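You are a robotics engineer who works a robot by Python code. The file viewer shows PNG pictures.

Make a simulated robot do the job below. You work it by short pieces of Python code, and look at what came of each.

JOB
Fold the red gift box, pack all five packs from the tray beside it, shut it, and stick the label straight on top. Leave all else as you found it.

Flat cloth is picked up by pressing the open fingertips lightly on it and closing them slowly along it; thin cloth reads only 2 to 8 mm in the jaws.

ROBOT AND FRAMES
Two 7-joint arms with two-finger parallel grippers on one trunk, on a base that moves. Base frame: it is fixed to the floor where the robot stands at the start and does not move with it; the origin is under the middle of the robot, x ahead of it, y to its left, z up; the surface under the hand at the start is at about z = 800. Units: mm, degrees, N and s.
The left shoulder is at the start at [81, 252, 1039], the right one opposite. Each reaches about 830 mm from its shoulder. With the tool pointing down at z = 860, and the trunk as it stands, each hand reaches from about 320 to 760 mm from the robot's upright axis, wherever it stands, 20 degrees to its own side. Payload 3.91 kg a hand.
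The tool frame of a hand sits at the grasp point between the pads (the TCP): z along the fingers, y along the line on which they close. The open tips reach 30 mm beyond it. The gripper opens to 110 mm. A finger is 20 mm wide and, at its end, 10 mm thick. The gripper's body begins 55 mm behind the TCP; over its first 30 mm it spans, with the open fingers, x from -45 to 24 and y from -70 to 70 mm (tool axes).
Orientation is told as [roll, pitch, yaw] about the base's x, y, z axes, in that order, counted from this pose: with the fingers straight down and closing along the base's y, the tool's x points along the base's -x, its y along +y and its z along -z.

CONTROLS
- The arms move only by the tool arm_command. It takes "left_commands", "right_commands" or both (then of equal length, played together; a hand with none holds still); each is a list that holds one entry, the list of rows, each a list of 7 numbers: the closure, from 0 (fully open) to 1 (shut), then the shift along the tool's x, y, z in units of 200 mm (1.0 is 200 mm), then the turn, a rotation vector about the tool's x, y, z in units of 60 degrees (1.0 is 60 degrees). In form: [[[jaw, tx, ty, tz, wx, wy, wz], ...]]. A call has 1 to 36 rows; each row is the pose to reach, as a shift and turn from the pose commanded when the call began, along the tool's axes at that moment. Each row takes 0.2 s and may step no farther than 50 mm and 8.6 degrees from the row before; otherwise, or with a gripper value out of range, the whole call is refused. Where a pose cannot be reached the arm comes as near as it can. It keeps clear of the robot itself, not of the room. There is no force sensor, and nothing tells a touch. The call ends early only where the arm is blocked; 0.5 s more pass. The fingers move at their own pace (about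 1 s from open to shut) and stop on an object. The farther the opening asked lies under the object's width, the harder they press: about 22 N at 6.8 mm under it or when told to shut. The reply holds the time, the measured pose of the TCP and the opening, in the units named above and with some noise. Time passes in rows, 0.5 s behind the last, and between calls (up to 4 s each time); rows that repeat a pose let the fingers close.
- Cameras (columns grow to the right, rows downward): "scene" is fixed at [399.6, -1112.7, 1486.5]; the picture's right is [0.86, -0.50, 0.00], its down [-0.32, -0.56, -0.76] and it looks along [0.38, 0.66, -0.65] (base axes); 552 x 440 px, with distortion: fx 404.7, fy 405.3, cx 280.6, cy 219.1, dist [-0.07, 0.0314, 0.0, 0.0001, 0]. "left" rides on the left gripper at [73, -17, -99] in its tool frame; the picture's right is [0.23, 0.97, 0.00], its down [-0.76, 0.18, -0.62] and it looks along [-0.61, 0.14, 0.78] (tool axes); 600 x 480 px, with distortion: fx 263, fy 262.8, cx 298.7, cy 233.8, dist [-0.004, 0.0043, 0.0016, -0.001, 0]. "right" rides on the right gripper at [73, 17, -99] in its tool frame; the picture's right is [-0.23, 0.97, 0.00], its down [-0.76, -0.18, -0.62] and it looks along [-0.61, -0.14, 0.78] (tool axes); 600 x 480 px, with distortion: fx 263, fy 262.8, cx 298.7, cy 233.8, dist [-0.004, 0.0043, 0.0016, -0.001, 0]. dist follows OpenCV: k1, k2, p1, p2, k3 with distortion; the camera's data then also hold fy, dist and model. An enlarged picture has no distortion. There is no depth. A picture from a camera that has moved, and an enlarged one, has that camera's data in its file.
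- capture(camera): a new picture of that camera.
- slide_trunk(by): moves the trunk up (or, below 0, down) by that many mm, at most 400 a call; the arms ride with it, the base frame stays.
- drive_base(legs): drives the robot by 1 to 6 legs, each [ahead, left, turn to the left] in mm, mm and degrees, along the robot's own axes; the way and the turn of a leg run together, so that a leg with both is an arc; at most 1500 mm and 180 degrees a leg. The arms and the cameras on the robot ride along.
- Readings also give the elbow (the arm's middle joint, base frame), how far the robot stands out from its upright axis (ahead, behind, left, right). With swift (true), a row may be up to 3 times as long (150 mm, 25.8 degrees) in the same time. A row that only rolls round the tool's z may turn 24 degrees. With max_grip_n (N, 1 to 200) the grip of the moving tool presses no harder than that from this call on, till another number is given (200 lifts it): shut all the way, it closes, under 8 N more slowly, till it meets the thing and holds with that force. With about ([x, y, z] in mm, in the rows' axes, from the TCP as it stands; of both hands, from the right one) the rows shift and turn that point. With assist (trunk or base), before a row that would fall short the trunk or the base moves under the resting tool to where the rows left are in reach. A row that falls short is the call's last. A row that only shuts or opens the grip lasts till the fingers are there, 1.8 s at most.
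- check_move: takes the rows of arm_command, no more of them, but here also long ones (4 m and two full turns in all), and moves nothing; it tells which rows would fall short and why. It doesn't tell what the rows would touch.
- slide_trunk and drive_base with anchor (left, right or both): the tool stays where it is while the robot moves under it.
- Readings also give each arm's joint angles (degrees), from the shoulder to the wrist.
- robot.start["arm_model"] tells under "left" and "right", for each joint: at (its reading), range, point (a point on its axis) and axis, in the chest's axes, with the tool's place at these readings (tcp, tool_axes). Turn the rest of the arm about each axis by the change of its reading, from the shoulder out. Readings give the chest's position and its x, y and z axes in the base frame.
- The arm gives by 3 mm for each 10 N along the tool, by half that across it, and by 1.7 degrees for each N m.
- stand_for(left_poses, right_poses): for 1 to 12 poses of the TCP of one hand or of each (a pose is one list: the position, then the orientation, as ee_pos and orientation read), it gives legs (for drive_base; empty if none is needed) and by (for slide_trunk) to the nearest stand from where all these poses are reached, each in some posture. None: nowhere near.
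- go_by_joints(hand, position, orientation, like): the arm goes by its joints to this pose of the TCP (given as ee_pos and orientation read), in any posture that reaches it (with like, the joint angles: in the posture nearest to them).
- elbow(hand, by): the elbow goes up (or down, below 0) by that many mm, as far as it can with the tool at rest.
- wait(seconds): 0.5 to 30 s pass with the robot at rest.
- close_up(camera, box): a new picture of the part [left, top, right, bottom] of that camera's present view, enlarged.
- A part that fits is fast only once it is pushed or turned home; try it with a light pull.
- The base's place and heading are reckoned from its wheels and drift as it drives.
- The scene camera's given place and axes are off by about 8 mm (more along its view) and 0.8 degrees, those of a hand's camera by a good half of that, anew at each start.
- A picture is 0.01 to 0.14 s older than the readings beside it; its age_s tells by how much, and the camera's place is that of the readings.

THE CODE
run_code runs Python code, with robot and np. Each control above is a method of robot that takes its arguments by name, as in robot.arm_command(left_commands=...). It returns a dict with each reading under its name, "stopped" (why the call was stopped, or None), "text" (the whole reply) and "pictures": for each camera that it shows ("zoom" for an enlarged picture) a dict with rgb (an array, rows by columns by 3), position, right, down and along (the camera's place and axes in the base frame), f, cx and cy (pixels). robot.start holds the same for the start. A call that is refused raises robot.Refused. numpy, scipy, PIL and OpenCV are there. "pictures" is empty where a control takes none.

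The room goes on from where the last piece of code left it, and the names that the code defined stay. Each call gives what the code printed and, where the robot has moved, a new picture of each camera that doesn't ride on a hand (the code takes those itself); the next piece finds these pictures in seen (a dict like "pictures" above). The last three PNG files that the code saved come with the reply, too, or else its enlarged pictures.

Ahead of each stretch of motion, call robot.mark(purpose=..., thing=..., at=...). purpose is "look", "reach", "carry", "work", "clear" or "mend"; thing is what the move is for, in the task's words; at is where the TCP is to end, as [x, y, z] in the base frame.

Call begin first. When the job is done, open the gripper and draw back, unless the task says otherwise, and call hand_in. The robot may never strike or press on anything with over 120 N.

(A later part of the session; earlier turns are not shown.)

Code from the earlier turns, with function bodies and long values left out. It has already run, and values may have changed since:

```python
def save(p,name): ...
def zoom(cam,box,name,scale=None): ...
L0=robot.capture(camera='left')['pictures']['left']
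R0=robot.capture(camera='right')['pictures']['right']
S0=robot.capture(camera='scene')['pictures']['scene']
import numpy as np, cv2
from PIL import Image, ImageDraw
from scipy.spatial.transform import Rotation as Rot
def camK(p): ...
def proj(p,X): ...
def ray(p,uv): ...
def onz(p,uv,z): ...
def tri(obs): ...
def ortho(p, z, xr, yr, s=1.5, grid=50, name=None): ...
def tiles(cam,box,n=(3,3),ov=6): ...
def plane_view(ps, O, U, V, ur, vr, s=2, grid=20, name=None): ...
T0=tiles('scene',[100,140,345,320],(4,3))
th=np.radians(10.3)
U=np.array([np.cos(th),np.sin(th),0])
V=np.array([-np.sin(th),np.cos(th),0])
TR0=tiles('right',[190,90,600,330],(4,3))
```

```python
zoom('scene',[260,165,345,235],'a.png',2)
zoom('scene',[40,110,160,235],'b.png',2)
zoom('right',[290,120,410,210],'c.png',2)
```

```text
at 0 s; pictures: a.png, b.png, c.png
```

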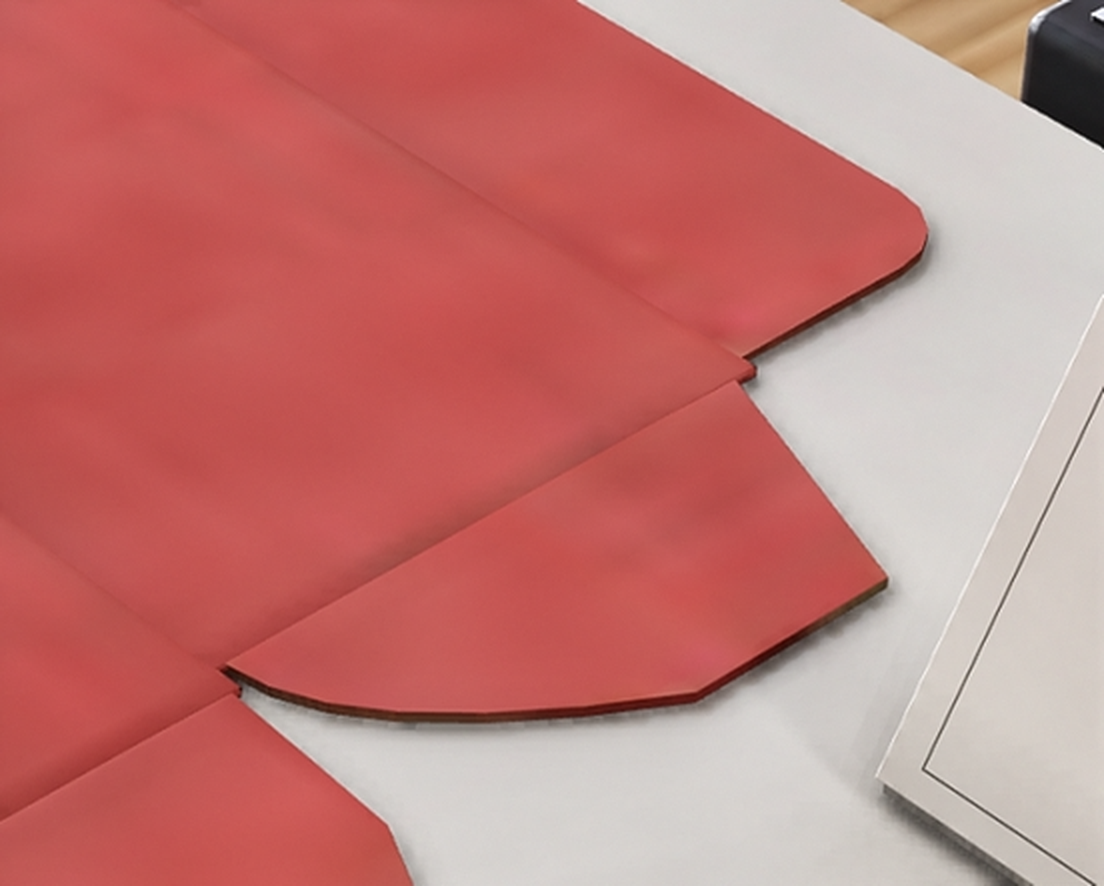

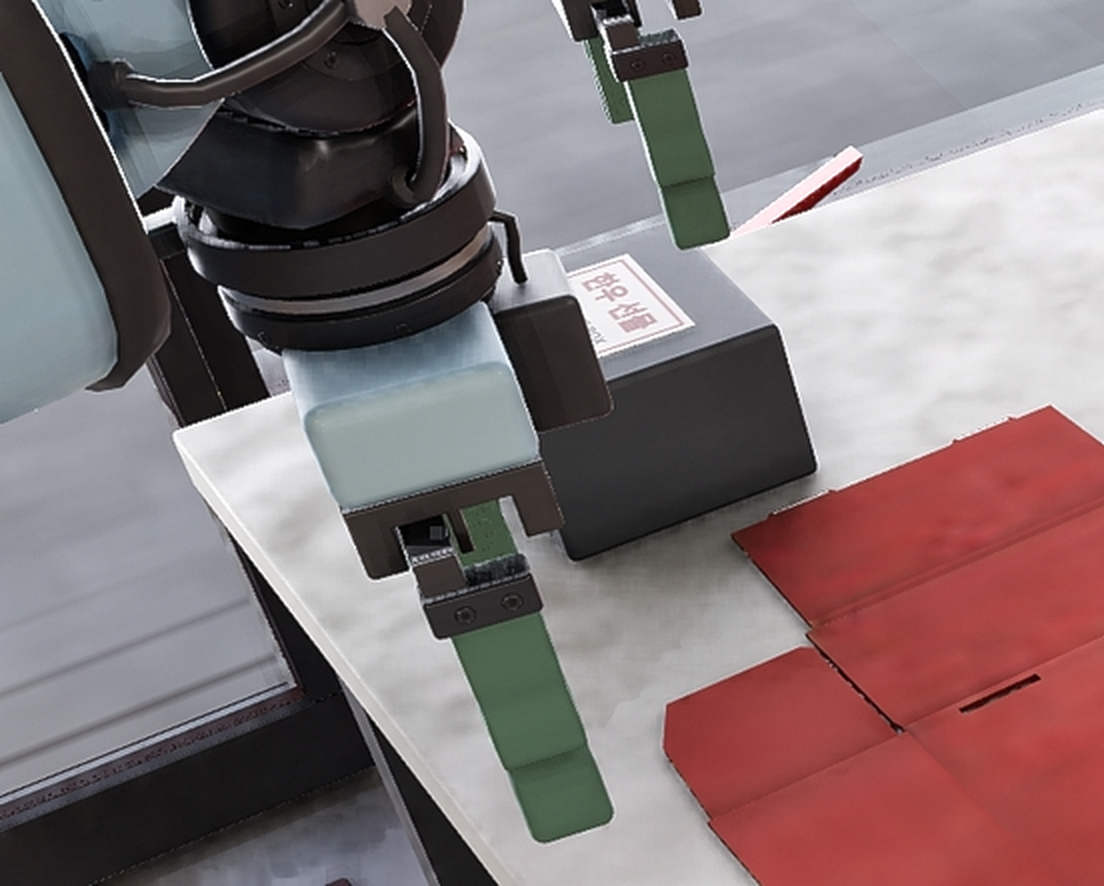

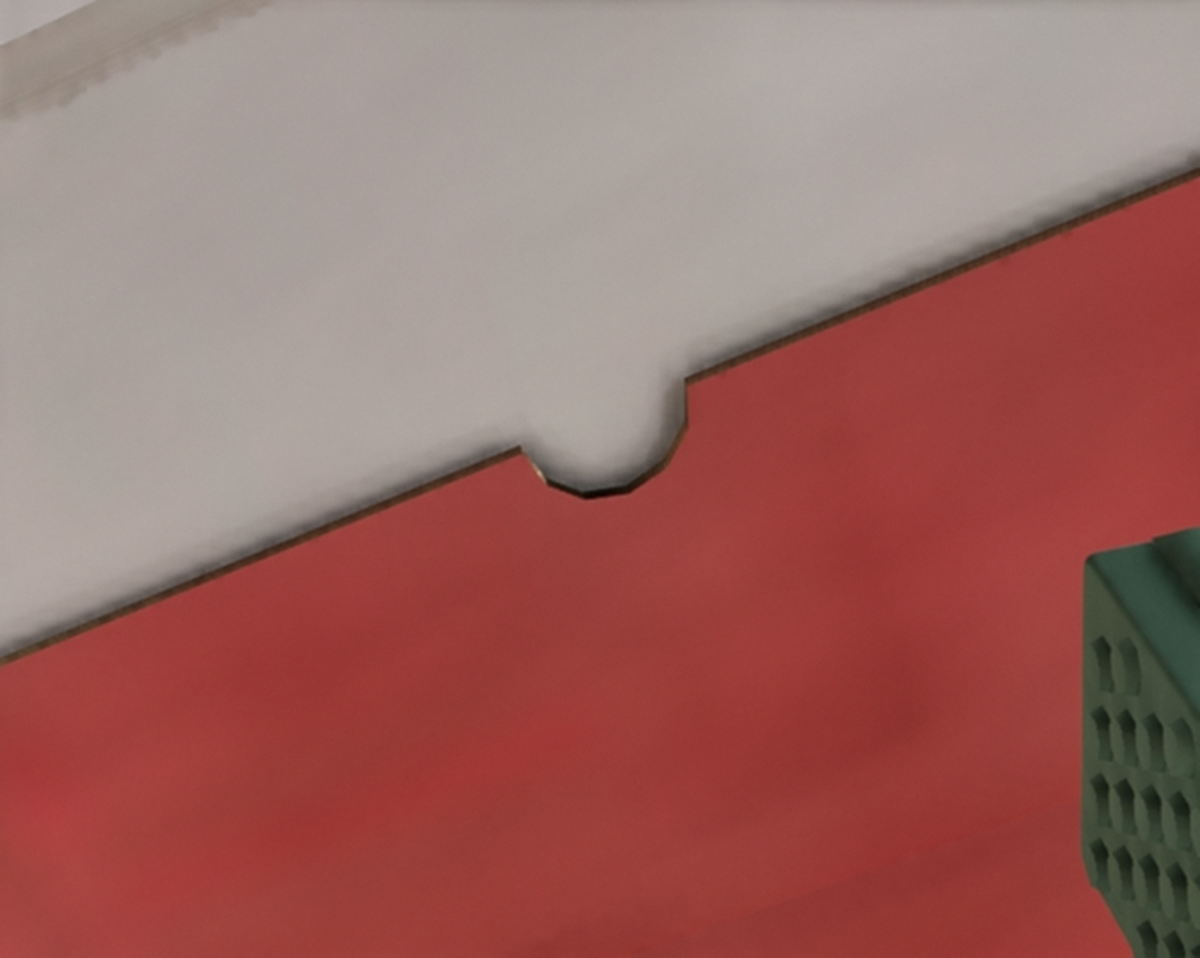

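```python
R0m=np.diag([-1.,1,-1])
def ori2R(o): return Rot.from_euler('xyz',o,degrees=True).as_matrix()@R0m
def R2ori(R): return Rot.from_matrix(R@R0m.T).as_euler('xyz',degrees=True)
def read(n=8):
    rs=[robot.close_up(camera='scene',box=[0,0,20,16]) for _ in range(n)]
    return rs
r=robot.capture(camera='left'); print(r['text']); print(r.keys())
rs=[robot.capture(camera='left') for _ in range(5)]
for q in rs: print(q.get('left_ee_pos'),q.get('left_orientation'),q.get('time'),q['pictures']['left']['position'],q['pictures']['left']['along'])
def overlay(p,pts,name,scale=2,lines=()):
    im=Image.fromarray(p['rgb']).resize((p['rgb'].shape[1]*scale,p['rgb'].shape[0]*scale),Image.LANCZOS); d=ImageDraw.Draw(im)
    if len(pts):
      for u,v in (proj(p,pts)+0.5)*scale: d.line([u-6,v,u+6,v],fill='yellow'); d.line([u,v-6,u,v+6],fill='yellow')
    for ln in lines:
        q=(proj(p,ln)+0.5)*scale
        if (q>-5000).all(): d.line([tuple(a) for a in q],fill='cyan')
    im.save(name)
for h,nm,box in (('left','a.png',[90,130,490,330]),('right','b.png',[120,140,520,340])):
    P=np.array(robot.start[h+'_ee_pos']);R=ori2R(robot.start[h+'_orientation'])
    pts=[P+R@np.array([x,y,z]) for x in(-10,10) for y in(-55,55) for z in (30,0)]
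    p=robot.close_up(camera=h,box=box)['pictures']['zoom']; overlay(p,pts,nm); print(p['rgb'].shape,p['f'],p['cx'],p['cy'])
zoom('scene',[0,220,200,440],'c.png',2)
```

```text
taken
dict_keys(['stopped', 'text', 'taken', 'pictures'])
None None None [ 425.5  -21.6 1077. ] [ 0.6081  0.1422 -0.781 ]
None None None [ 425.5  -21.6 1077. ] [ 0.6081  0.1422 -0.781 ]
None None None [ 425.5  -21.6 1077. ] [ 0.6081  0.1422 -0.781 ]
None None None [ 425.5  -21.6 1077. ] [ 0.6081  0.1422 -0.781 ]
None None None [ 425.5  -21.6 1077. ] [ 0.6081  0.1422 -0.781 ]
(479, 600, 3) 393.8 312.2 245.6
(479, 600, 3) 393.6 267.3 230.5
at 0 s; pictures: a.png, b.png, c.png
```

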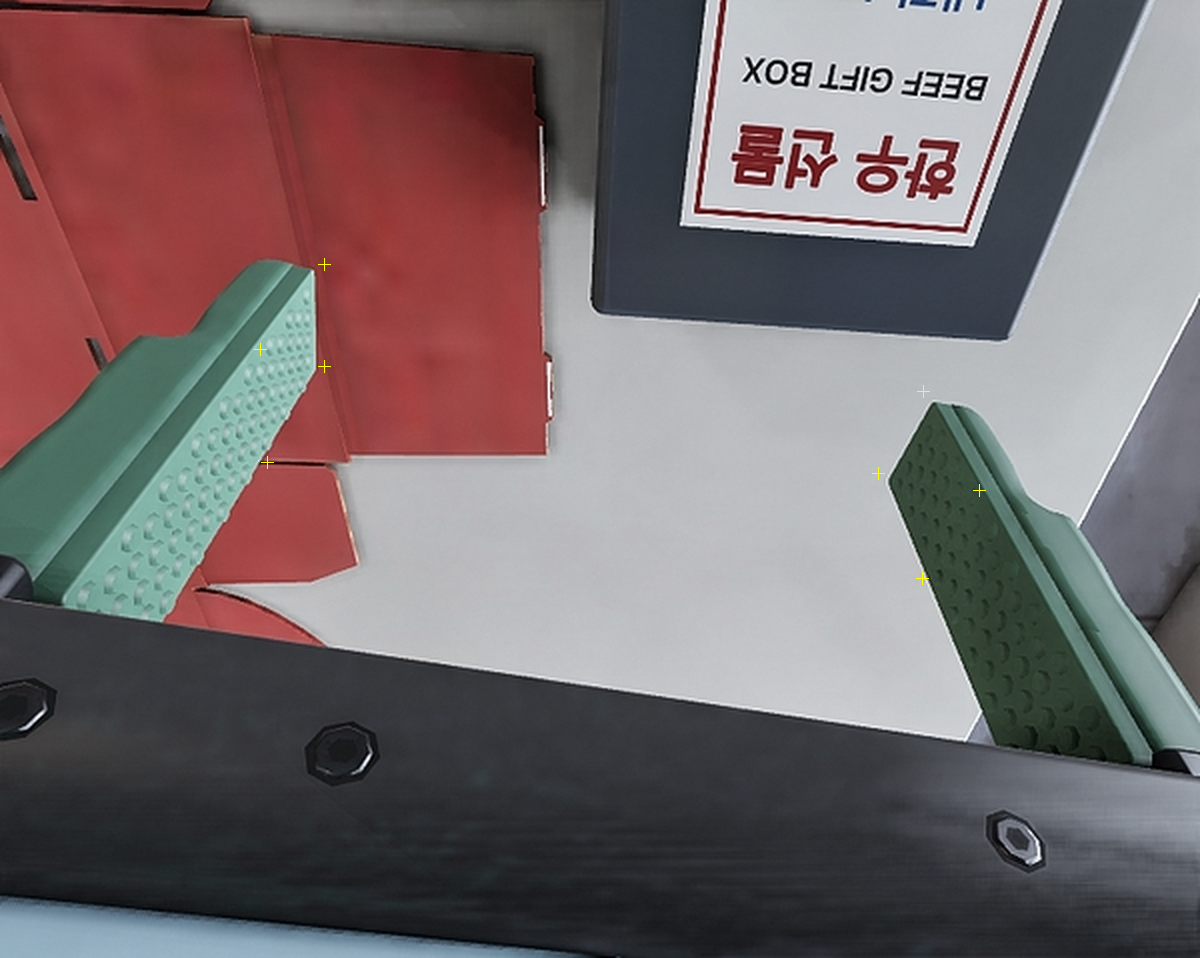

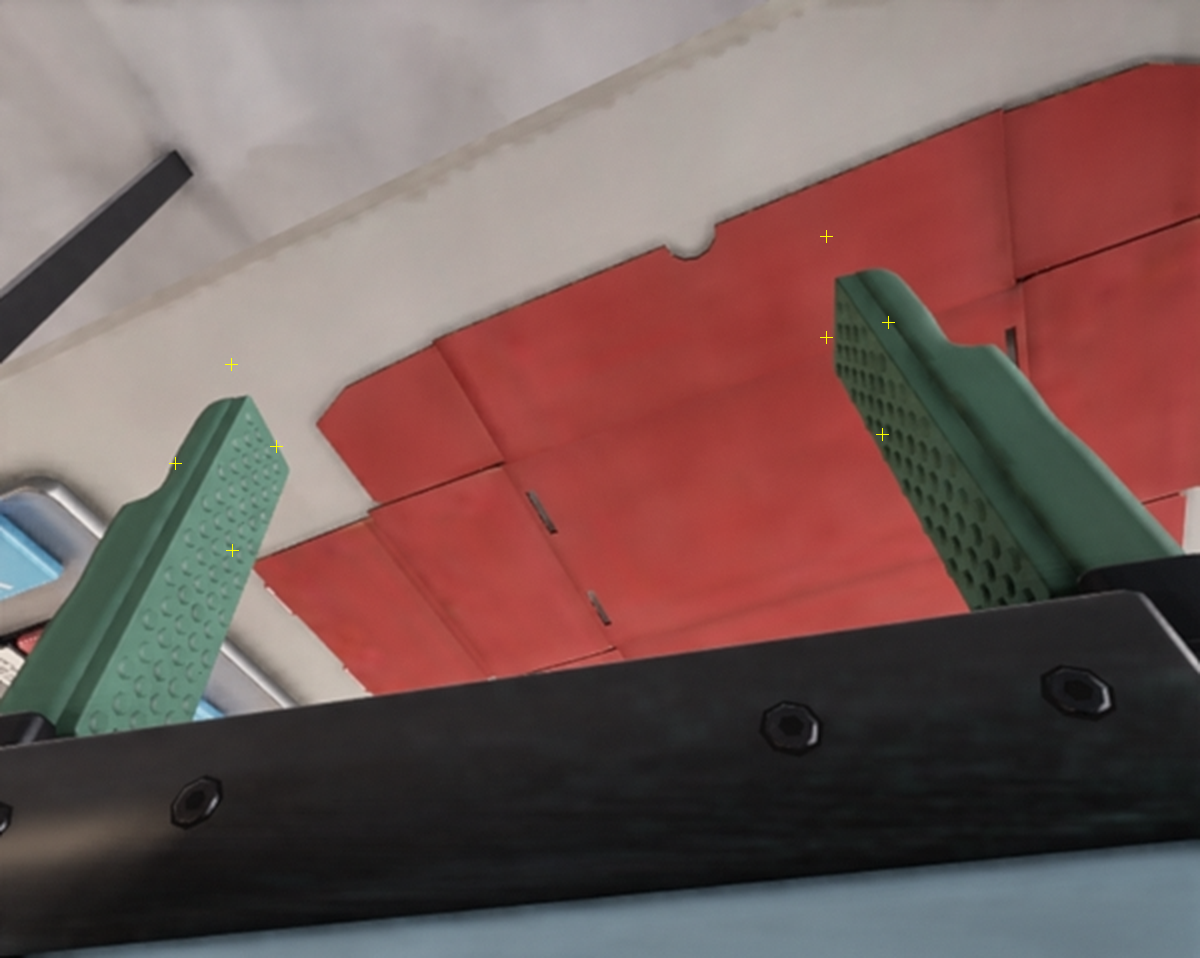

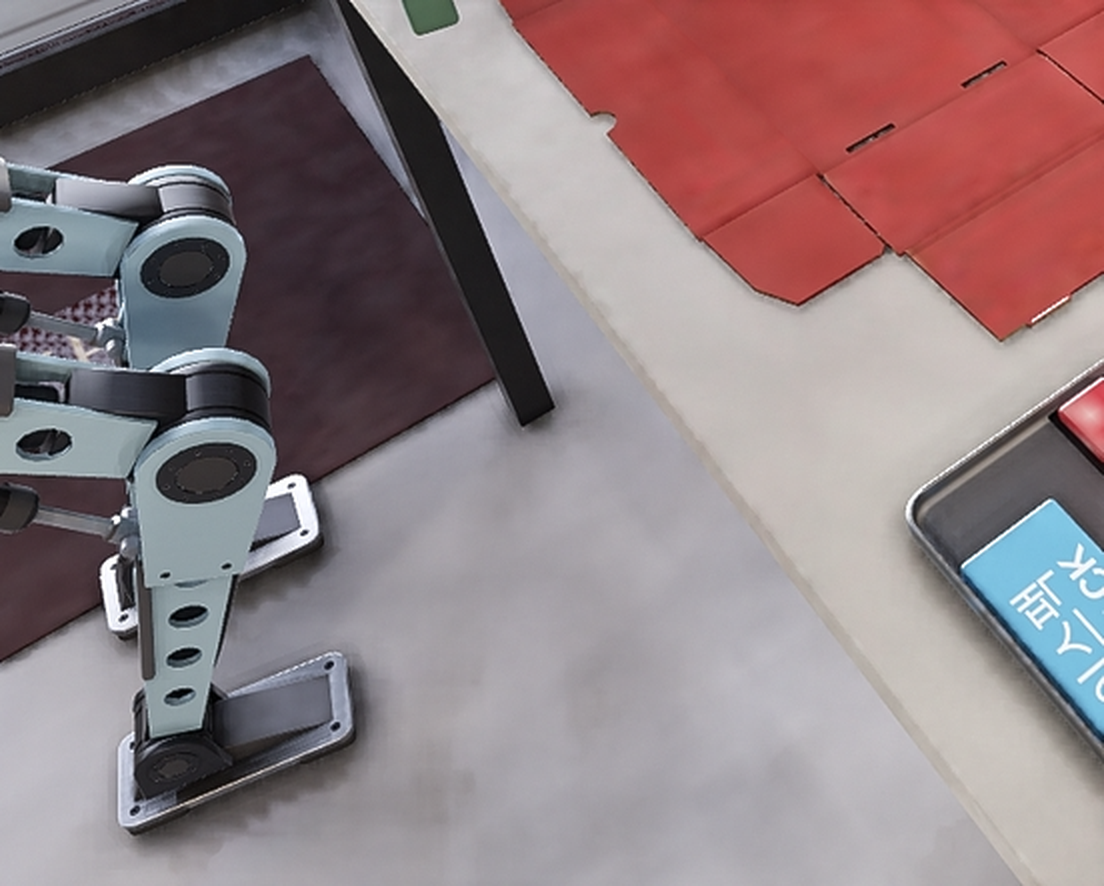

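```python
FT={}
for h,boxes in (('left',[[120,145,220,225],[365,195,465,275]]),('right',[[140,200,240,280],[380,160,480,240]])):
    ims=[]
    for i,b in enumerate(boxes):
        p=robot.close_up(camera=h,box=b)['pictures']['zoom']; FT[h,i]=p; ims.append(p['rgb']); print(p['rgb'].shape,p['f'],p['cx'],p['cy'])
    hh=min(a.shape[0] for a in ims)
    Image.fromarray(np.hstack([a[:hh] for a in ims])).save('a.png' if h=='left' else 'b.png')
ps=[robot.close_up(camera='scene',box=b)['pictures']['zoom'] for b in ([70,165,150,235],[80,90,160,160])]
FT['s',0],FT['s',1]=ps
print([p['rgb'].shape for p in ps])
hh=min(p['rgb'].shape[0] for p in ps)
Image.fromarray(np.hstack([p['rgb'][:hh] for p in ps])).save('c.png')
TL0=tiles('left',[0,0,300,300],(3,3))
```

```text
(479, 600, 3) 1566.9 1066.6 531.1
(479, 600, 3) 1566.9 -394.9 232.9
(479, 600, 3) 1570.1 948.4 202.9
(479, 600, 3) 1563.8 -483.3 441.9
[(443, 552, 3), (443, 552, 3)]
at 0 s; pictures: a.png, b.png, c.png
```

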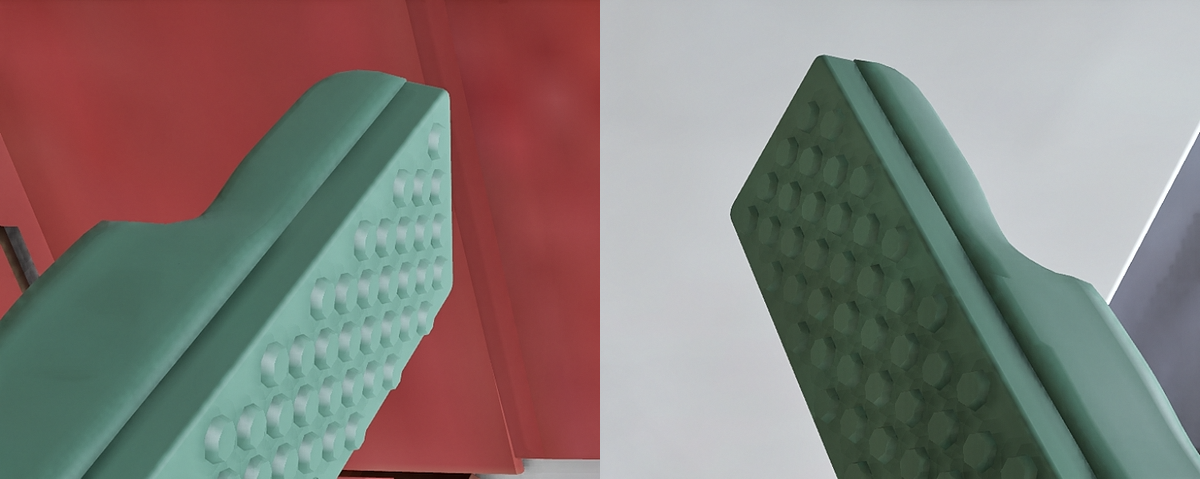

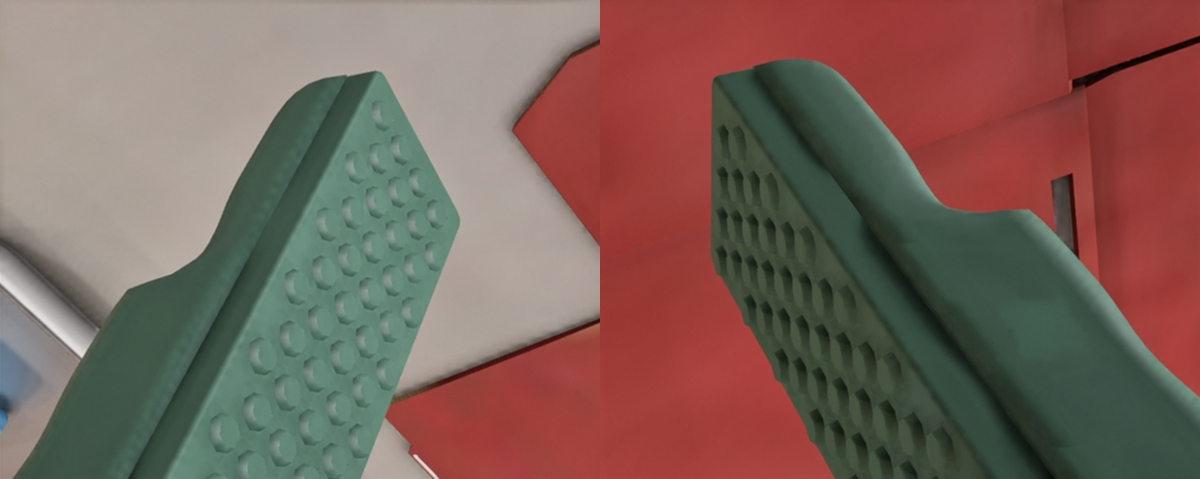

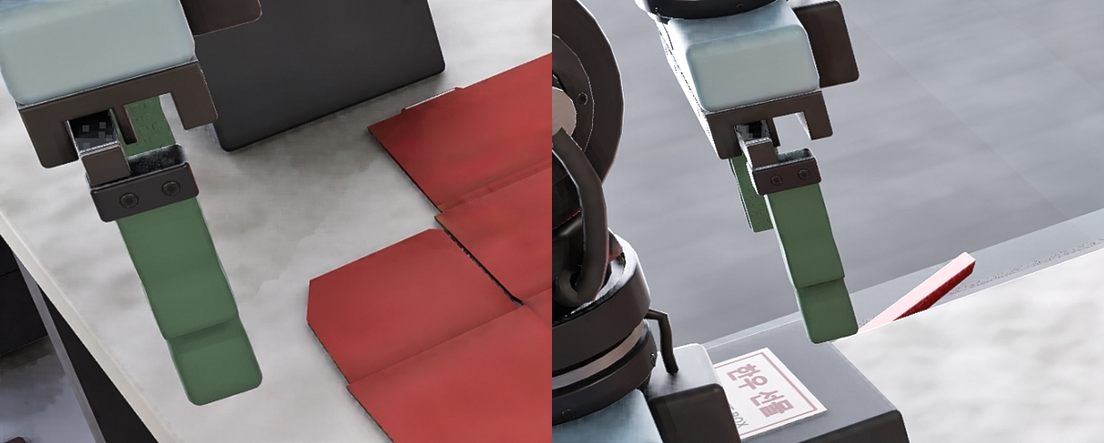

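```python
O0=np.array([615,-318,802.])
FN={'LIf':(74,292),'LIn':(-76,292),'RIf':(78,-294),'RIn':(-72,-294),'LSf':(60,117),'LSn':(-60,117),'RSf':(62,-120),'RSn':(-56,-120),
    'FLe':(-145,200),'FRe':(-140,-203),'BLe':(142,200),'BRe':(146,-203),'Lfl':(287,188),'Rfl':(290,-188),'FLw':(-160,122),'FRw':(-160,-127),'LLid':(318,116),'RLid':(322,-116)}
def montage(ps,keys,name,O=O0,U=U,V=V,FN=FN,h=20,s=5,n=6):
    ims=[]
    for k in keys:
        u,v=FN[k]; im=plane_view(ps,O,U,V,(u-h,u+h),(v-h,v+h),s=s,grid=0)[:2*h*s,:2*h*s].copy()
        cv2.putText(im,k,(3,14),0,0.5,(255,255,0),1); im[0]=0; im[:,0]=0; ims.append(im)
    while len(ims)%n: ims.append(ims[0]*0)
    Image.fromarray(np.vstack([np.hstack(ims[i:i+n]) for i in range(0,len(ims),n)])).save(name)
kS=list(FN); kR=['LIf','RIn','LSn','RSf','RSn','FLe','FRe','FLw','FRw']; kL=['LIf','LIn','LSn','BLe']
montage(T0,kS,'a.png'); montage(TR0,kR,'b.png'); montage(TL0,kL,'c.png')
```

```text
at 0 s; pictures: a.png, b.png, c.png
```

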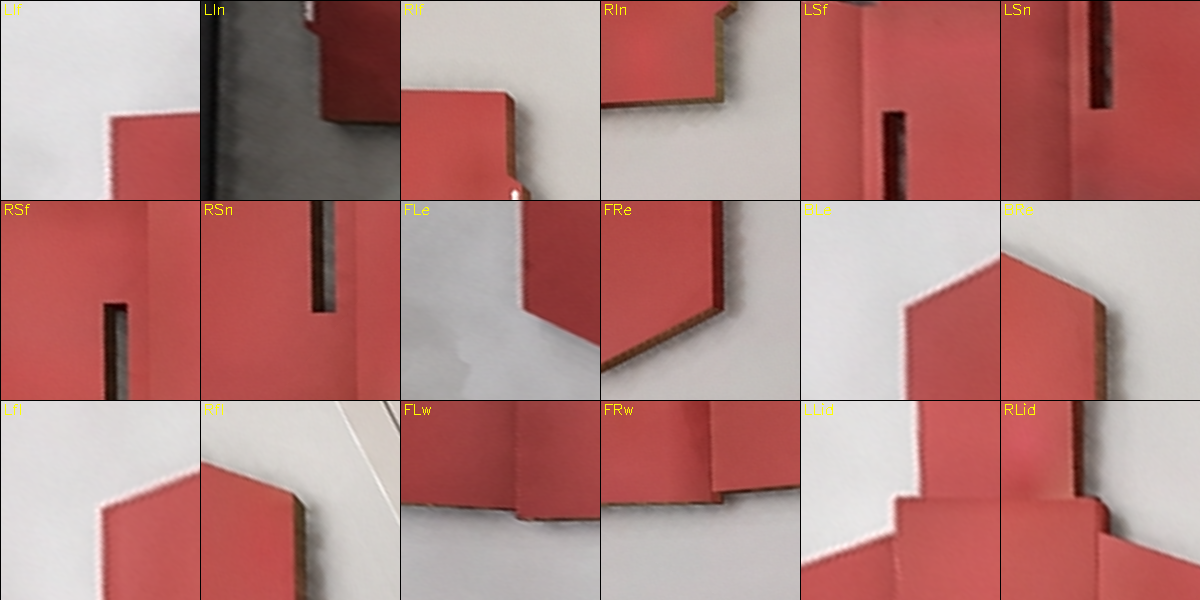

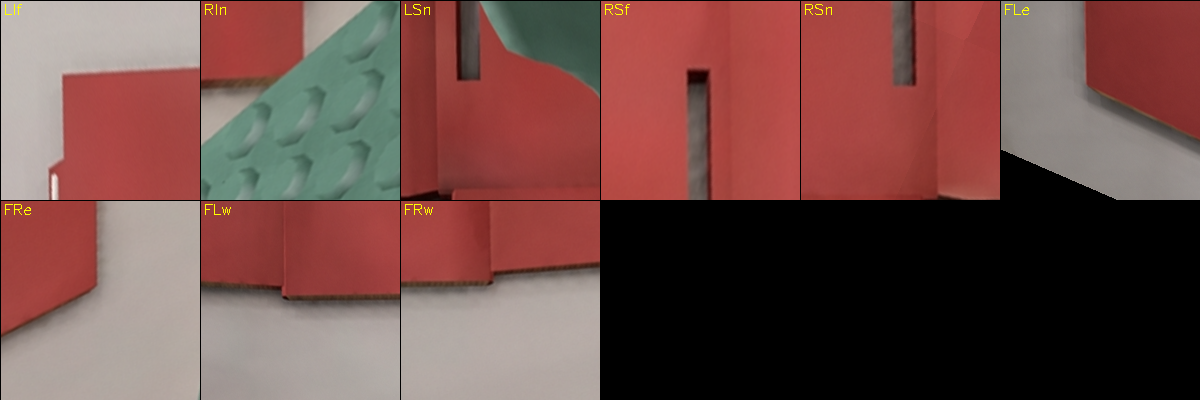

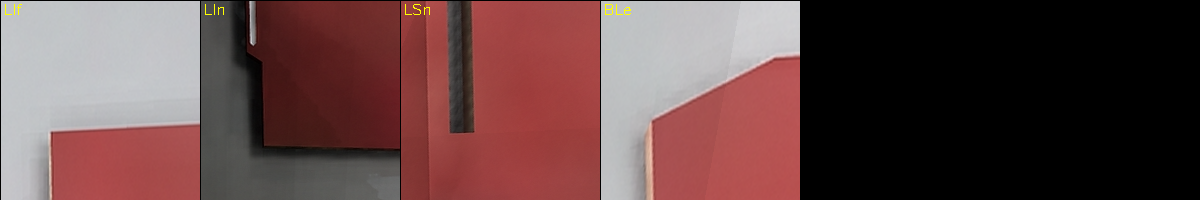

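```python
from scipy.optimize import least_squares
pick={'scene':{'LIf':(111,117),'LIn':(121,119),'RIf':(106,93),'RIn':(115,98),'LSf':(106,112),'LSn':(113,108),'RSf':(104,103),'RSn':(111,112),'FLe':(124,109),'FRe':(112,105),'BLe':(107,108),'BRe':(95,97),'Lfl':(104,109),'Rfl':(94,95),'FLw':(117,117),'FRw':(119,100),'LLid':(97,98),'RLid':(99,98)},
'right':{'LIf':(64,74),'RIn':(103,79),'LSn':(80,80),'RSf':(87,69),'RSn':(93,85),'FLe':(87,85),'FRe':(97,85),'FLw':(84,95),'FRw':(92,81)},
'left':{'LIf':(52,132),'LIn':(64,146),'LSn':(74,132),'BLe':(52,122)}}
CAM0={'scene':S0,'left':L0,'right':R0}
def ndir(p,uv):
    t,v=ray(p,uv); c=v[0]@camK(p)[2].T; return c[:2]/c[2]
def ndirX(p,X):
    K,d,R,t=camK(p); c=R@(np.array(X)-t); return c[:2]/c[2]
obsB=[]
for c in pick:
    for k,(a,b) in pick[c].items():
        u,v=FN[k]; X=O0+(u+20-b/5)*U+(v+20-a/5)*V; obsB.append((c,k,ndirX(CAM0[c],X)))
mod={'LIf':(0,1,1,1),'LIn':(0,-1,1,1),'RIf':(0,1,1,-1),'RIn':(0,-1,1,-1),'LSf':(2,1,3,1),'LSn':(2,-1,3,1),'RSf':(2,1,3,-1),'RSn':(2,-1,3,-1),
 'FLe':(4,-1,5,1),'FRe':(4,-1,5,-1),'BLe':(4,1,5,1),'BRe':(4,1,5,-1),'Lfl':(6,1,7,1),'Rfl':(6,1,7,-1),'FLw':(8,-1,9,1),'FRw':(8,-1,9,-1),'LLid':(10,1,11,1),'RLid':(10,1,11,-1)}
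m0=np.array([75,293,59,118,143,201,288,188,161,124,320,116.])
obsF=[('left',0,10,-1,(449,90),(152,478)),('left',0,-10,-1,(453,286),(338,478)),('left',1,10,1,(220,54),(457,478)),('left',1,-10,1,(129,215),(238,478)),
      ('right',0,10,-1,(381,70),(168,478)),('right',0,-10,-1,(461,221),(362,478)),('right',1,10,1,(113,77),(415,478)),('right',1,-10,1,(111,258),(240,478))]
obsS=[('right',0,10,(192,406)),('right',0,-10,(264,386)),('left',1,10,(261,344)),('left',1,-10,(307,333))]
def corr(p,e):
    K,d,R,t=camK(p); R2=Rot.from_rotvec(np.radians(e[3:6])).as_matrix()@R; t2=t+e[:3]@R
    q=dict(p); q['right'],q['down'],q['along']=R2; q['position']=t2; return q
TP0={h:(np.array(robot.start[h+'_ee_pos']),ori2R(robot.start[h+'_orientation'])) for h in('left','right')}
# tool pose consistent with the camera data
CT={'left':(np.array([73,-17,-99.]),),'right':(np.array([73,17,-99.]),)}
for h in TP0:
    P,R=TP0[h]; K,d,Rc,t=camK(CAM0[h]); print(h,R.T@(t-P),(Rc@R).round(4))
def res(x,verbose=False):
    E={'scene':x[:6],'left':x[6:12],'right':x[12:18]}; bx,by,bt,bz=x[18:22]; m=x[22:34]; fy,fw,fz=x[34:37]
    C={c:corr(CAM0[c],E[c]) for c in E}; r=[]
    Ub=np.array([np.cos(np.radians(bt)),np.sin(np.radians(bt)),0]);Vb=np.array([-Ub[1],Ub[0],0])
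    for c,k,n in obsB:
        i,si,j,sj=mod[k]; X=np.array([bx,by,bz])+si*m[i]*Ub+sj*m[j]*Vb
        r+=list((ndirX(C[c],X)-n)*np.linalg.norm(X-C[c]['position'])/0.4)
    for h,i,fx,sy,c0,c1 in obsF:
        P,R=TP0[h]; X=P+R@np.array([fx*fw/10,sy*fy,fz]); a=ndirX(C[h],X); b=ndirX(C[h],X-30*R[:,2])
        r+=list((a-ndir(FT[h,i],c0))*160/0.2); n1=ndir(FT[h,i],c1); dd=(b-a)/np.linalg.norm(b-a); q=n1-a; r.append((dd[0]*q[1]-dd[1]*q[0])*130/0.3)
    for h,i,fx,c0 in obsS:
        P,R=TP0[h]; X=P+R@np.array([fx,-64,29.5]); r+=list((ndirX(C['scene'],X)-ndir(FT['s',i],c0))*np.linalg.norm(X-C['scene']['position'])/1.0)
    if verbose: print(np.round(r,1))
    r+=list(x[:3]/[6,6,10])+list(x[3:6]/0.6)+list(x[6:9]/4)+list(x[9:12]/0.5)+list(x[12:15]/4)+list(x[15:18]/0.5)+[(bz-802.5)/5,(fy-55.7)/0.6,(fw-9.8)/0.5,(fz-30)/0.5]
    return np.array(r)
x0=np.r_[np.zeros(18),615,-318,10.7,802,m0,55.7,10,30]
sol=least_squares(res,x0); x=sol.x; res(x,True)
sd=np.sqrt(np.diag(np.linalg.inv(sol.jac.T@sol.jac)))
np.set_printoptions(suppress=True,precision=2,linewidth=160)
print(x[:18].reshape(3,6));print(sd[:18].reshape(3,6));print(x[18:22],sd[18:22]);print(x[22:34]);print(x[34:],sd[34:])
ERR={'scene':x[:6].copy(),'left':x[6:12].copy(),'right':x[12:18].copy()}; XB=x.copy()
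```

```text
left [ 72.92902102 -17.6        -98.02743439] [[ 2.273e-01  9.738e-01 -7.000e-04]
 [-7.617e-01  1.773e-01 -6.231e-01]
 [-6.067e-01  1.422e-01  7.821e-01]]
right [ 73.19504944  19.02807832 -98.52789946] [[-2.291e-01  9.734e-01 -8.000e-04]
 [-7.621e-01 -1.798e-01 -6.220e-01]
 [-6.056e-01 -1.419e-01  7.831e-01]]
[ 0.7  0.  -0.2  0.3  0.2 -0.1  0.2  0.3  0.3  0.2  0.2  0.5 -0.3  0.5
  0.6  0.3  0.3  0.3  0.   1.  -0.3 -0.  -0.2  0.3 -0.1  0.1  0.1 -0.1
 -0.2 -0.1 -1.3 -1.6 -0.1 -0.7 -0.4 -0.3 -0.4 -0.4  0.1  1.7 -0.3  0.1
 -0.2 -0.   0.  -0.3  0.   0.3 -0.1 -0.5  1.1 -0.1  0.2  0.5  0.3  0.3
 -0.2 -0.2  0.3 -0.5 -0.3  0.3  0.4 -0.4  0.1 -0.3  1.2 -0.4 -0.3  0.1
  0.   0.1 -0.6  0.3 -0.4 -0.3  0.1  0.2 -0.4 -0.3  1.3 -1.7 -4.1  1.5
 -0.2  0.   1.   0.   0.4 -0.8 -0.4 -0.5 -0.1 -0.8]
[[-0.75 -0.23 -4.56 -0.13  0.28  0.07]
 [ 0.26 -2.05  1.76  0.25  0.18  0.21]
 [-3.07 -4.08 -5.2  -0.35 -0.17  0.33]]
[[1.31 1.   1.82 0.05 0.07 0.06]
 [0.4  0.45 0.61 0.13 0.14 0.06]
 [0.18 0.41 0.64 0.09 0.06 0.05]]
[ 610.52 -314.68   11.29  802.24] [0.62 0.31 0.06 0.63]
[ 76.04 295.71  60.15 119.62 144.8  202.65 290.62 189.06 162.63 125.63 323.31 117.62]
[55.98  9.75 29.58] [0.26 0.08 0.46]
at 0 s; pictures: none, as the robot has not moved
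```

```python
def frame(bx,by,bt,z=800.):
    t=np.radians(bt); return np.array([bx,by,z]),np.array([[np.cos(t),-np.sin(t),0],[np.sin(t),np.cos(t),0],[0,0,1]])
BO,BR=frame(610.5,-314.7,11.29)
Tc=[corr(p,ERR['scene']) for p in T0]
plane_view(Tc,BO+[0,0,2.3],BR[:,0],BR[:,1],(-175,175),(-310,-100),s=4,grid=10,name='a.png')
TT=[corr(p,ERR['scene']) for p in tiles('scene',[215,250,470,440],(4,3))]
plane_view(TT+Tc,BO+[0,0,20],BR[:,0],BR[:,1],(-240,300),(-680,-150),s=2,grid=20,name='b.png')
plane_view(Tc,BO+[0,0,2.3],BR[:,0],BR[:,1],(60,410),(60,220),s=3.4,grid=10,name='c.png')
```

```text
at 0 s; pictures: a.png, b.png, c.png
```

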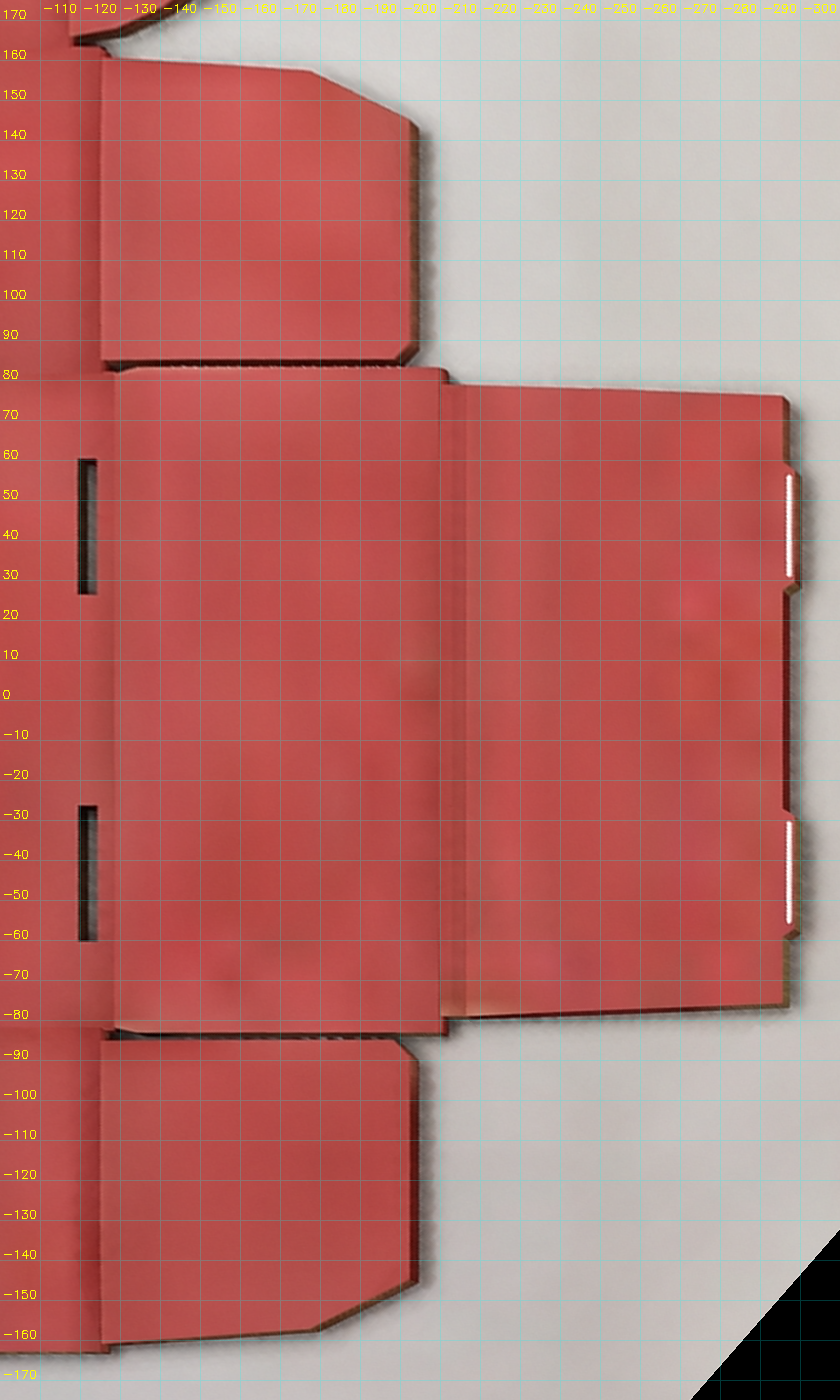

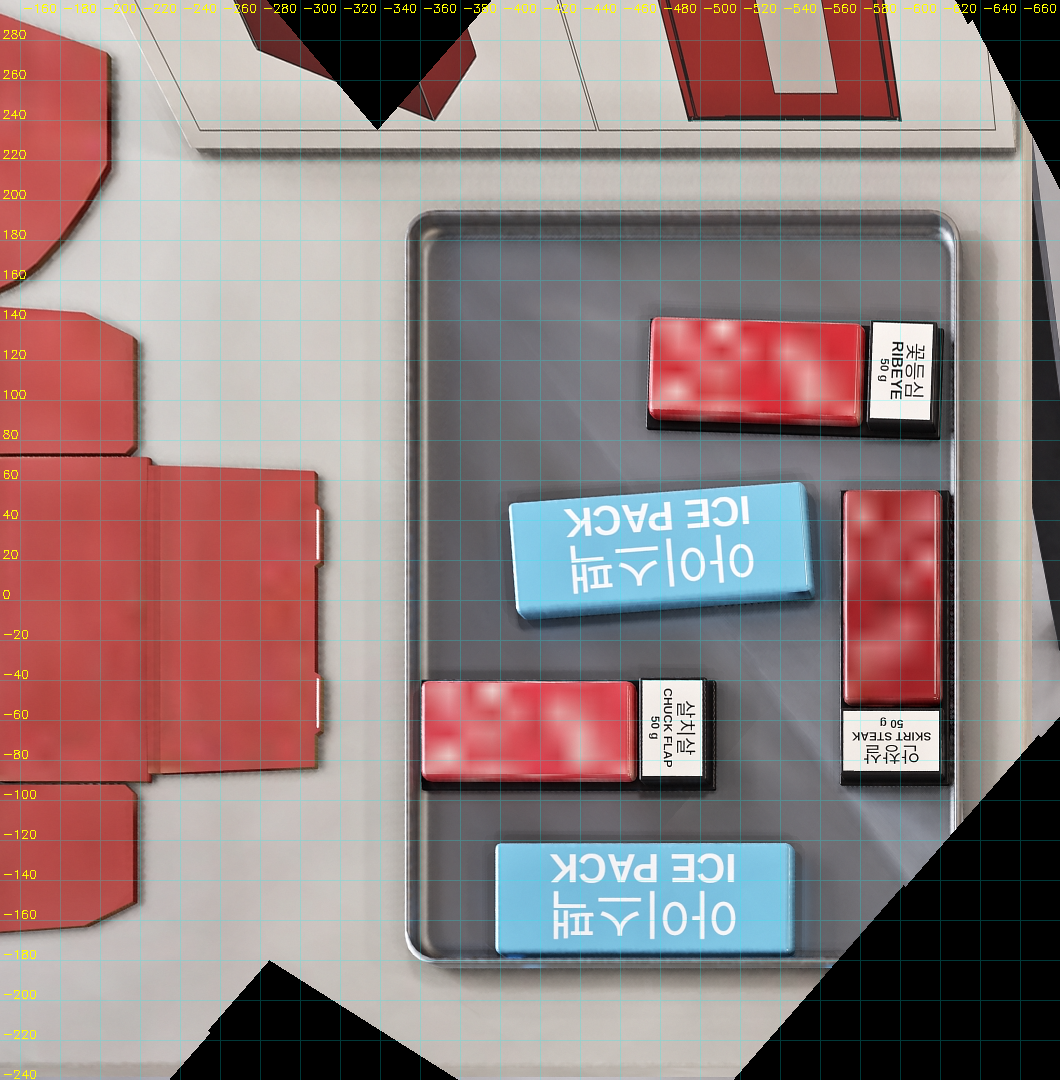

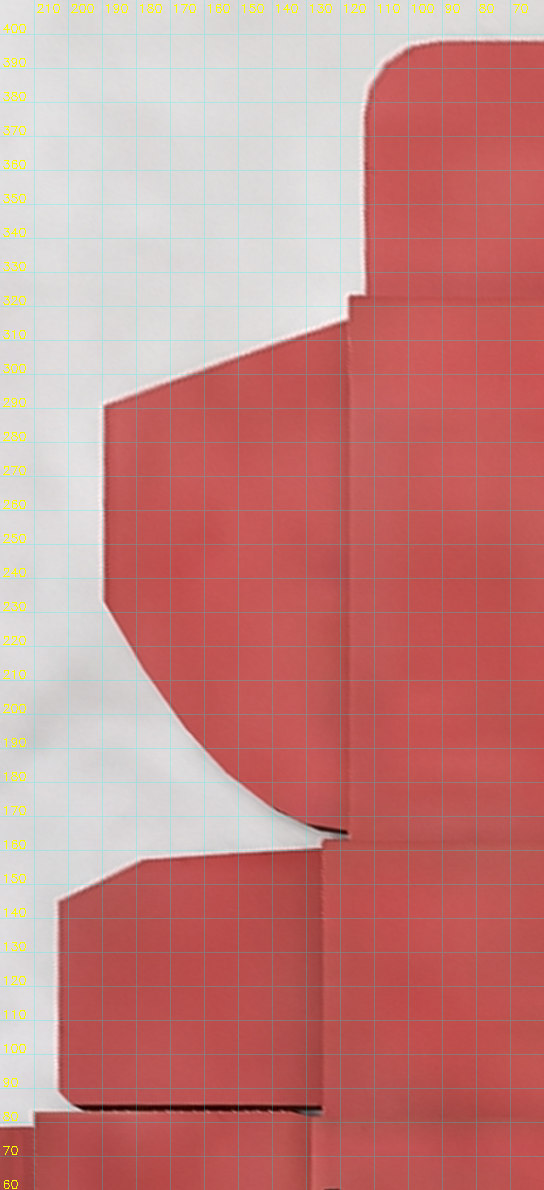

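```python
AM=robot.start['arm_model']
def fk(h,q,all=False):
    m=AM[h]; R=np.eye(3); t=np.zeros(3); pts=[]
    for i in range(7):
        a=np.array(m['axis'][i]);p=np.array(m['point'][i]); pts.append(R@p+t)
        Ri=Rot.from_rotvec(a/np.linalg.norm(a)*np.radians(q[i]-m['at'][i])).as_matrix()
        t=t+R@(p-Ri@p); R=R@Ri
    P=R@np.array(m['tcp'])+t; Rt=R@np.array(m['tool_axes']).T
    return (P,Rt,np.array(pts)) if all else (P,Rt)
def ik(h,P,R,q0,chest,w=0.02):
    cp,cR=chest; Pc=cR.T@(P-cp); Rc=cR.T@R; rg=np.array(AM[h]['range']); q0=np.clip(q0,rg[:,0]+1,rg[:,1]-1)
    def f(q):
        p,r=fk(h,q); return np.r_[p-Pc,np.degrees(Rot.from_matrix(r@Rc.T).as_rotvec())*3,(q-q0)*w]
    s=least_squares(f,q0,bounds=(rg[:,0]+0.5,rg[:,1]-0.5)); e=f(s.x)
    return s.x,np.linalg.norm(e[:3]),np.linalg.norm(e[3:6])/3
def Rz(a): return Rot.from_euler('z',a,degrees=True).as_matrix()
def Ry(a): return Rot.from_euler('y',a,degrees=True).as_matrix()
def Rx(a): return Rot.from_euler('x',a,degrees=True).as_matrix()
def B2W(p,R=None):
    P=BO+BR@np.array(p,float)
    return P if R is None else (P,BR@R)
def pose6(p,R):
    P,Rw=B2W(p,R); return [float(a) for a in np.r_[P,R2ori(Rw)]]
cp0=np.array(robot.start['chest position']); cR0=np.array(robot.start['chest axes']).T
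Lp=[((-107,85,30),Rz(-90)@R0m),((245,135,30),R0m),((30,241,30),R0m),((20,122,40),R0m),((230,180,130),Rx(-85)@R0m),((60,160,170),Ry(-90)@Rx(-85)@R0m)]
Rp=[((-10,-55,32),R0m),((30,-241,30),R0m),((120,-530,30),Rz(90)@R0m),((-10,-585,30),R0m),((-140,-460,30),Rz(90)@R0m),((40,0,30),Rz(90)@R0m)]
for D in (430,460):
  for dz in (0,):
    print('D',D)
    ch=(B2W((-D,0,-800))+BR@(cp0+[0,0,dz]),BR@cR0)
    for h,ps in(('left',Lp),('right',Rp)):
        for p,R in ps:
            P,Rw=B2W(p,R); q,e1,e2=ik(h,P,Rw,np.array(AM[h]['at']),ch); print(h,p,q.round(0),round(e1,1),round(e2,1))
r=robot.stand_for(left_poses=[pose6(*a) for a in Lp],right_poses=[pose6(*a) for a in Rp]); print(r['text'])
```

```text
D 430
left (-107, 85, 30) [ 113.   29.  -84.  136.  -96.   97. -163.] 0.0 0.0
left (245, 135, 30) [ 118.   12.  -82.   50.  -99.   92. -143.] 0.0 0.0
left (30, 241, 30) [ 111.   53.  -78.  118.  -96.   95. -116.] 0.0 0.0
left (20, 122, 40) [ 112.   34.  -78.  116.  -96.   99. -100.] 0.0 0.0
left (230, 180, 130) [  91.   24.  -26.   54.  -61.   87. -165.] 0.0 0.0
left (60, 160, 170) [ 133.   65. -114.  112. -163.  -41. -114.] 0.0 0.0
right (-10, -55, 32) [-59. 146.  90. 122.  86. -82.  88.] 22.4 8.2
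right (30, -241, 30) [-14. 144.  32. 118. 111. -51.  58.] 0.0 0.0
right (120, -530, 30) [-24. 123.  32.  75. 116. -68. -86.] 0.0 0.0
right (-10, -585, 30) [ 24. 100.  -4.  95.  99. -76.   5.] 0.0 0.0
right (-140, -460, 30) [  -6.   63.   49.  136.   80. -109.  -65.] 0.0 0.0
right (40, 0, 30) [-61. 146.  90. 116.  84. -71.  -7.] 52.8 18.4
D 460
left (-107, 85, 30) [ 113.   30.  -84.  131.  -96.   97. -169.] 0.0 0.0
left (245, 135, 30) [ 120.    3.  -82.   28.  -98.   90. -155.] 0.0 0.0
left (30, 241, 30) [ 111.   51.  -78.  112.  -96.   95. -120.] 0.0 0.0
left (20, 122, 40) [ 113.   33.  -78.  109.  -97.   98. -105.] 0.0 0.0
left (230, 180, 130) [  98.   17.  -18.   36.  -70.   94. -171.] 0.1 0.0
left (60, 160, 170) [ 131.   61. -112.  105. -163.  -44. -113.] 0.0 0.0
right (-10, -55, 32) [-59. 146.  90. 117.  86. -81.  84.] 24.7 9.0
right (30, -241, 30) [-17. 146.  33. 112. 115. -52.  53.] 0.0 0.0
right (120, -530, 30) [-30. 128.  36.  65. 120. -69. -90.] 0.0 0.0
right (-10, -585, 30) [  4. 107.  11.  89. 106. -71.   2.] 0.0 0.0
right (-140, -460, 30) [  -1.   69.   42.  132.   80. -106.  -63.] 0.0 0.0
right (40, 0, 30) [-61. 146.  90. 112.  84. -70. -11.] 56.8 19.6
code13:35: UserWarning: Gimbal lock detected. Setting third angle to zero since it is not possible to uniquely determine all angles.
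  r=robot.stand_for(left_poses=[pose6(*a) for a in Lp],right_poses=[pose6(*a) for a in Rp]); print(r['text'])
legs: [[300.0, -300.0, 0.0]]
by: 100.0
at 0 s; pictures: scene
```

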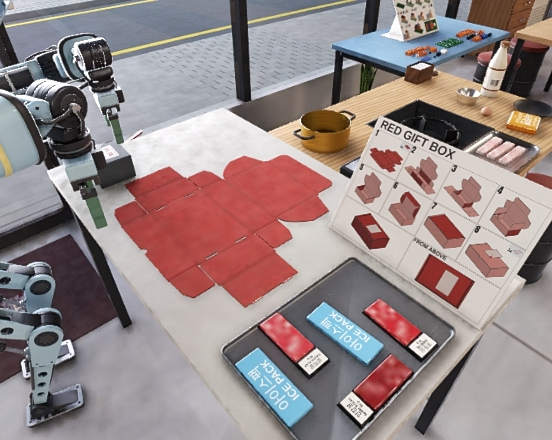

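```python
import warnings; warnings.filterwarnings('ignore')
rng=np.random.default_rng(0)
D=440
ch=(B2W((-D,0,-800))+BR@cp0,BR@cR0)
def W2B(P): return BR.T@(np.array(P)-BO)
def elb(h,q,ch): 
    pts=fk(h,q,True)[2]; return W2B(ch[0]+ch[1]@pts[3]).round(0),W2B(ch[0]+ch[1]@pts[5]).round(0)
rg=np.array(AM['right']['range'])
P,Rw=B2W(*Rp[0])
for i in range(14):
    q,e1,e2=ik('right',P,Rw,rng.uniform(rg[:,0],rg[:,1]),ch,w=0.005)
    if e1<1: print(q.round(0),elb('right',q,ch))
P,Rw=B2W(*Lp[3])
for i in range(14):
    q,e1,e2=ik('left',P,Rw,rng.uniform(rg[:,0],rg[:,1]),ch,w=0.005)
    if e1<1: print('L',q.round(0),elb('left',q,ch))
```

```text
[ 169.   -1. -144.  114.  137.  -36.   66.] (array([-110., -226.,  459.]), array([-10., -55., 222.]))
[ 106.   22.  -74.  114. -102.  105.  -93.] (array([ -53., -352.,  150.]), array([-10., -55., 222.]))
[ 140.   21. -110.  114.  -81.   71.  -92.] (array([ -49., -346.,  317.]), array([-10., -55., 222.]))
[ 148.   18. -119.  114.  -76.   63.  -94.] (array([ -57., -329.,  357.]), array([-10., -55., 222.]))
[  97.   19.  -64.  114.   72. -114.   85.] (array([ -65., -335.,  103.]), array([-10., -55., 222.]))
[ 136.   22. -106.  114.  -84.   75.  -91.] (array([ -46., -352.,  298.]), array([-10., -55., 222.]))
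[  97.   19.  -64.  114.   72. -114.   85.] (array([ -65., -335.,  103.]), array([-10., -55., 222.]))
L [  96.   28.  -59.  114.   73. -114.   75.] (array([-82., 388., 111.]), array([ 20., 122., 230.]))
L [  96.   28.  -59.  114.   73. -114.   75.] (array([-82., 388., 111.]), array([ 20., 122., 230.]))
L [ 106.   32.  -70.  114. -100.  105. -103.] (array([-74., 407., 157.]), array([ 20., 122., 230.]))
L [  96.   28.  -59.  114. -107.  114. -105.] (array([-82., 388., 111.]), array([ 20., 122., 230.]))
L [-54. 145.  86. 114.  91. -87.  79.] (array([-69., 417., 248.]), array([ 20., 122., 230.]))
at 0 s; pictures: none, as the robot has not moved
```

```python
LD0=corr(robot.close_up(camera='left',box=[270,0,520,200])['pictures']['zoom'],ERR['left'])
SD0=corr(robot.close_up(camera='scene',box=[90,125,165,195])['pictures']['zoom'],ERR['scene'])
tgt=B2W((-430,0,0)); x0_,y0_,h0_=robot.start['robot x, y, heading']
dth=np.radians(11.29-h0_); d=Rz(-h0_)[:2,:2]@(tgt[:2]-[x0_,y0_])
Vm=np.array([[np.sin(dth),-(1-np.cos(dth))],[1-np.cos(dth),np.sin(dth)]])/dth
leg=np.linalg.solve(Vm,d); print(leg)
robot.mark(purpose='reach',thing='red gift box',at=[float(a) for a in B2W((69,-4,179))])
r=robot.drive_base(legs=[[float(leg[0]),float(leg[1]),float(np.degrees(dth))]]); print(r['text']); LAST=r
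```

```text
[ 151.22 -417.32]
time: 4.0
left_ee_pos: [685.5, -302.4, 979.1]
left_orientation: [0.0, 0.0, 11.6]
left_width: 109.8
left_joint angles: [127.4, 8.8, -72.2, 86.5, -87.2, 108.5, -101.2]
left_elbow: [545.0, -43.5, 1070.9]
right_ee_pos: [656.5, -711.6, 1026.3]
right_orientation: [0.0, 0.1, 11.6]
right_width: 110.0
right_joint angles: [31.3, 116.9, 19.1, 117.6, 121.2, -90.8, 33.0]
right_elbow: [419.2, -906.6, 1194.1]
trunk travel left (down, up): [-300.0, 214.0]
robot x, y, heading: [198.9, -398.0, 11.6]
stands out: [544.0, 315.0, 342.0, 625.0]
chest position: [258.4, -385.4, 1049.9]
chest axes: [[0.8154, 0.1683, -0.5539], [-0.2016, 0.9795, 0.0008], [0.5426, 0.111, 0.8326]]
at 4 s; pictures: scene, 081_zoom.png, 082_zoom.png
```

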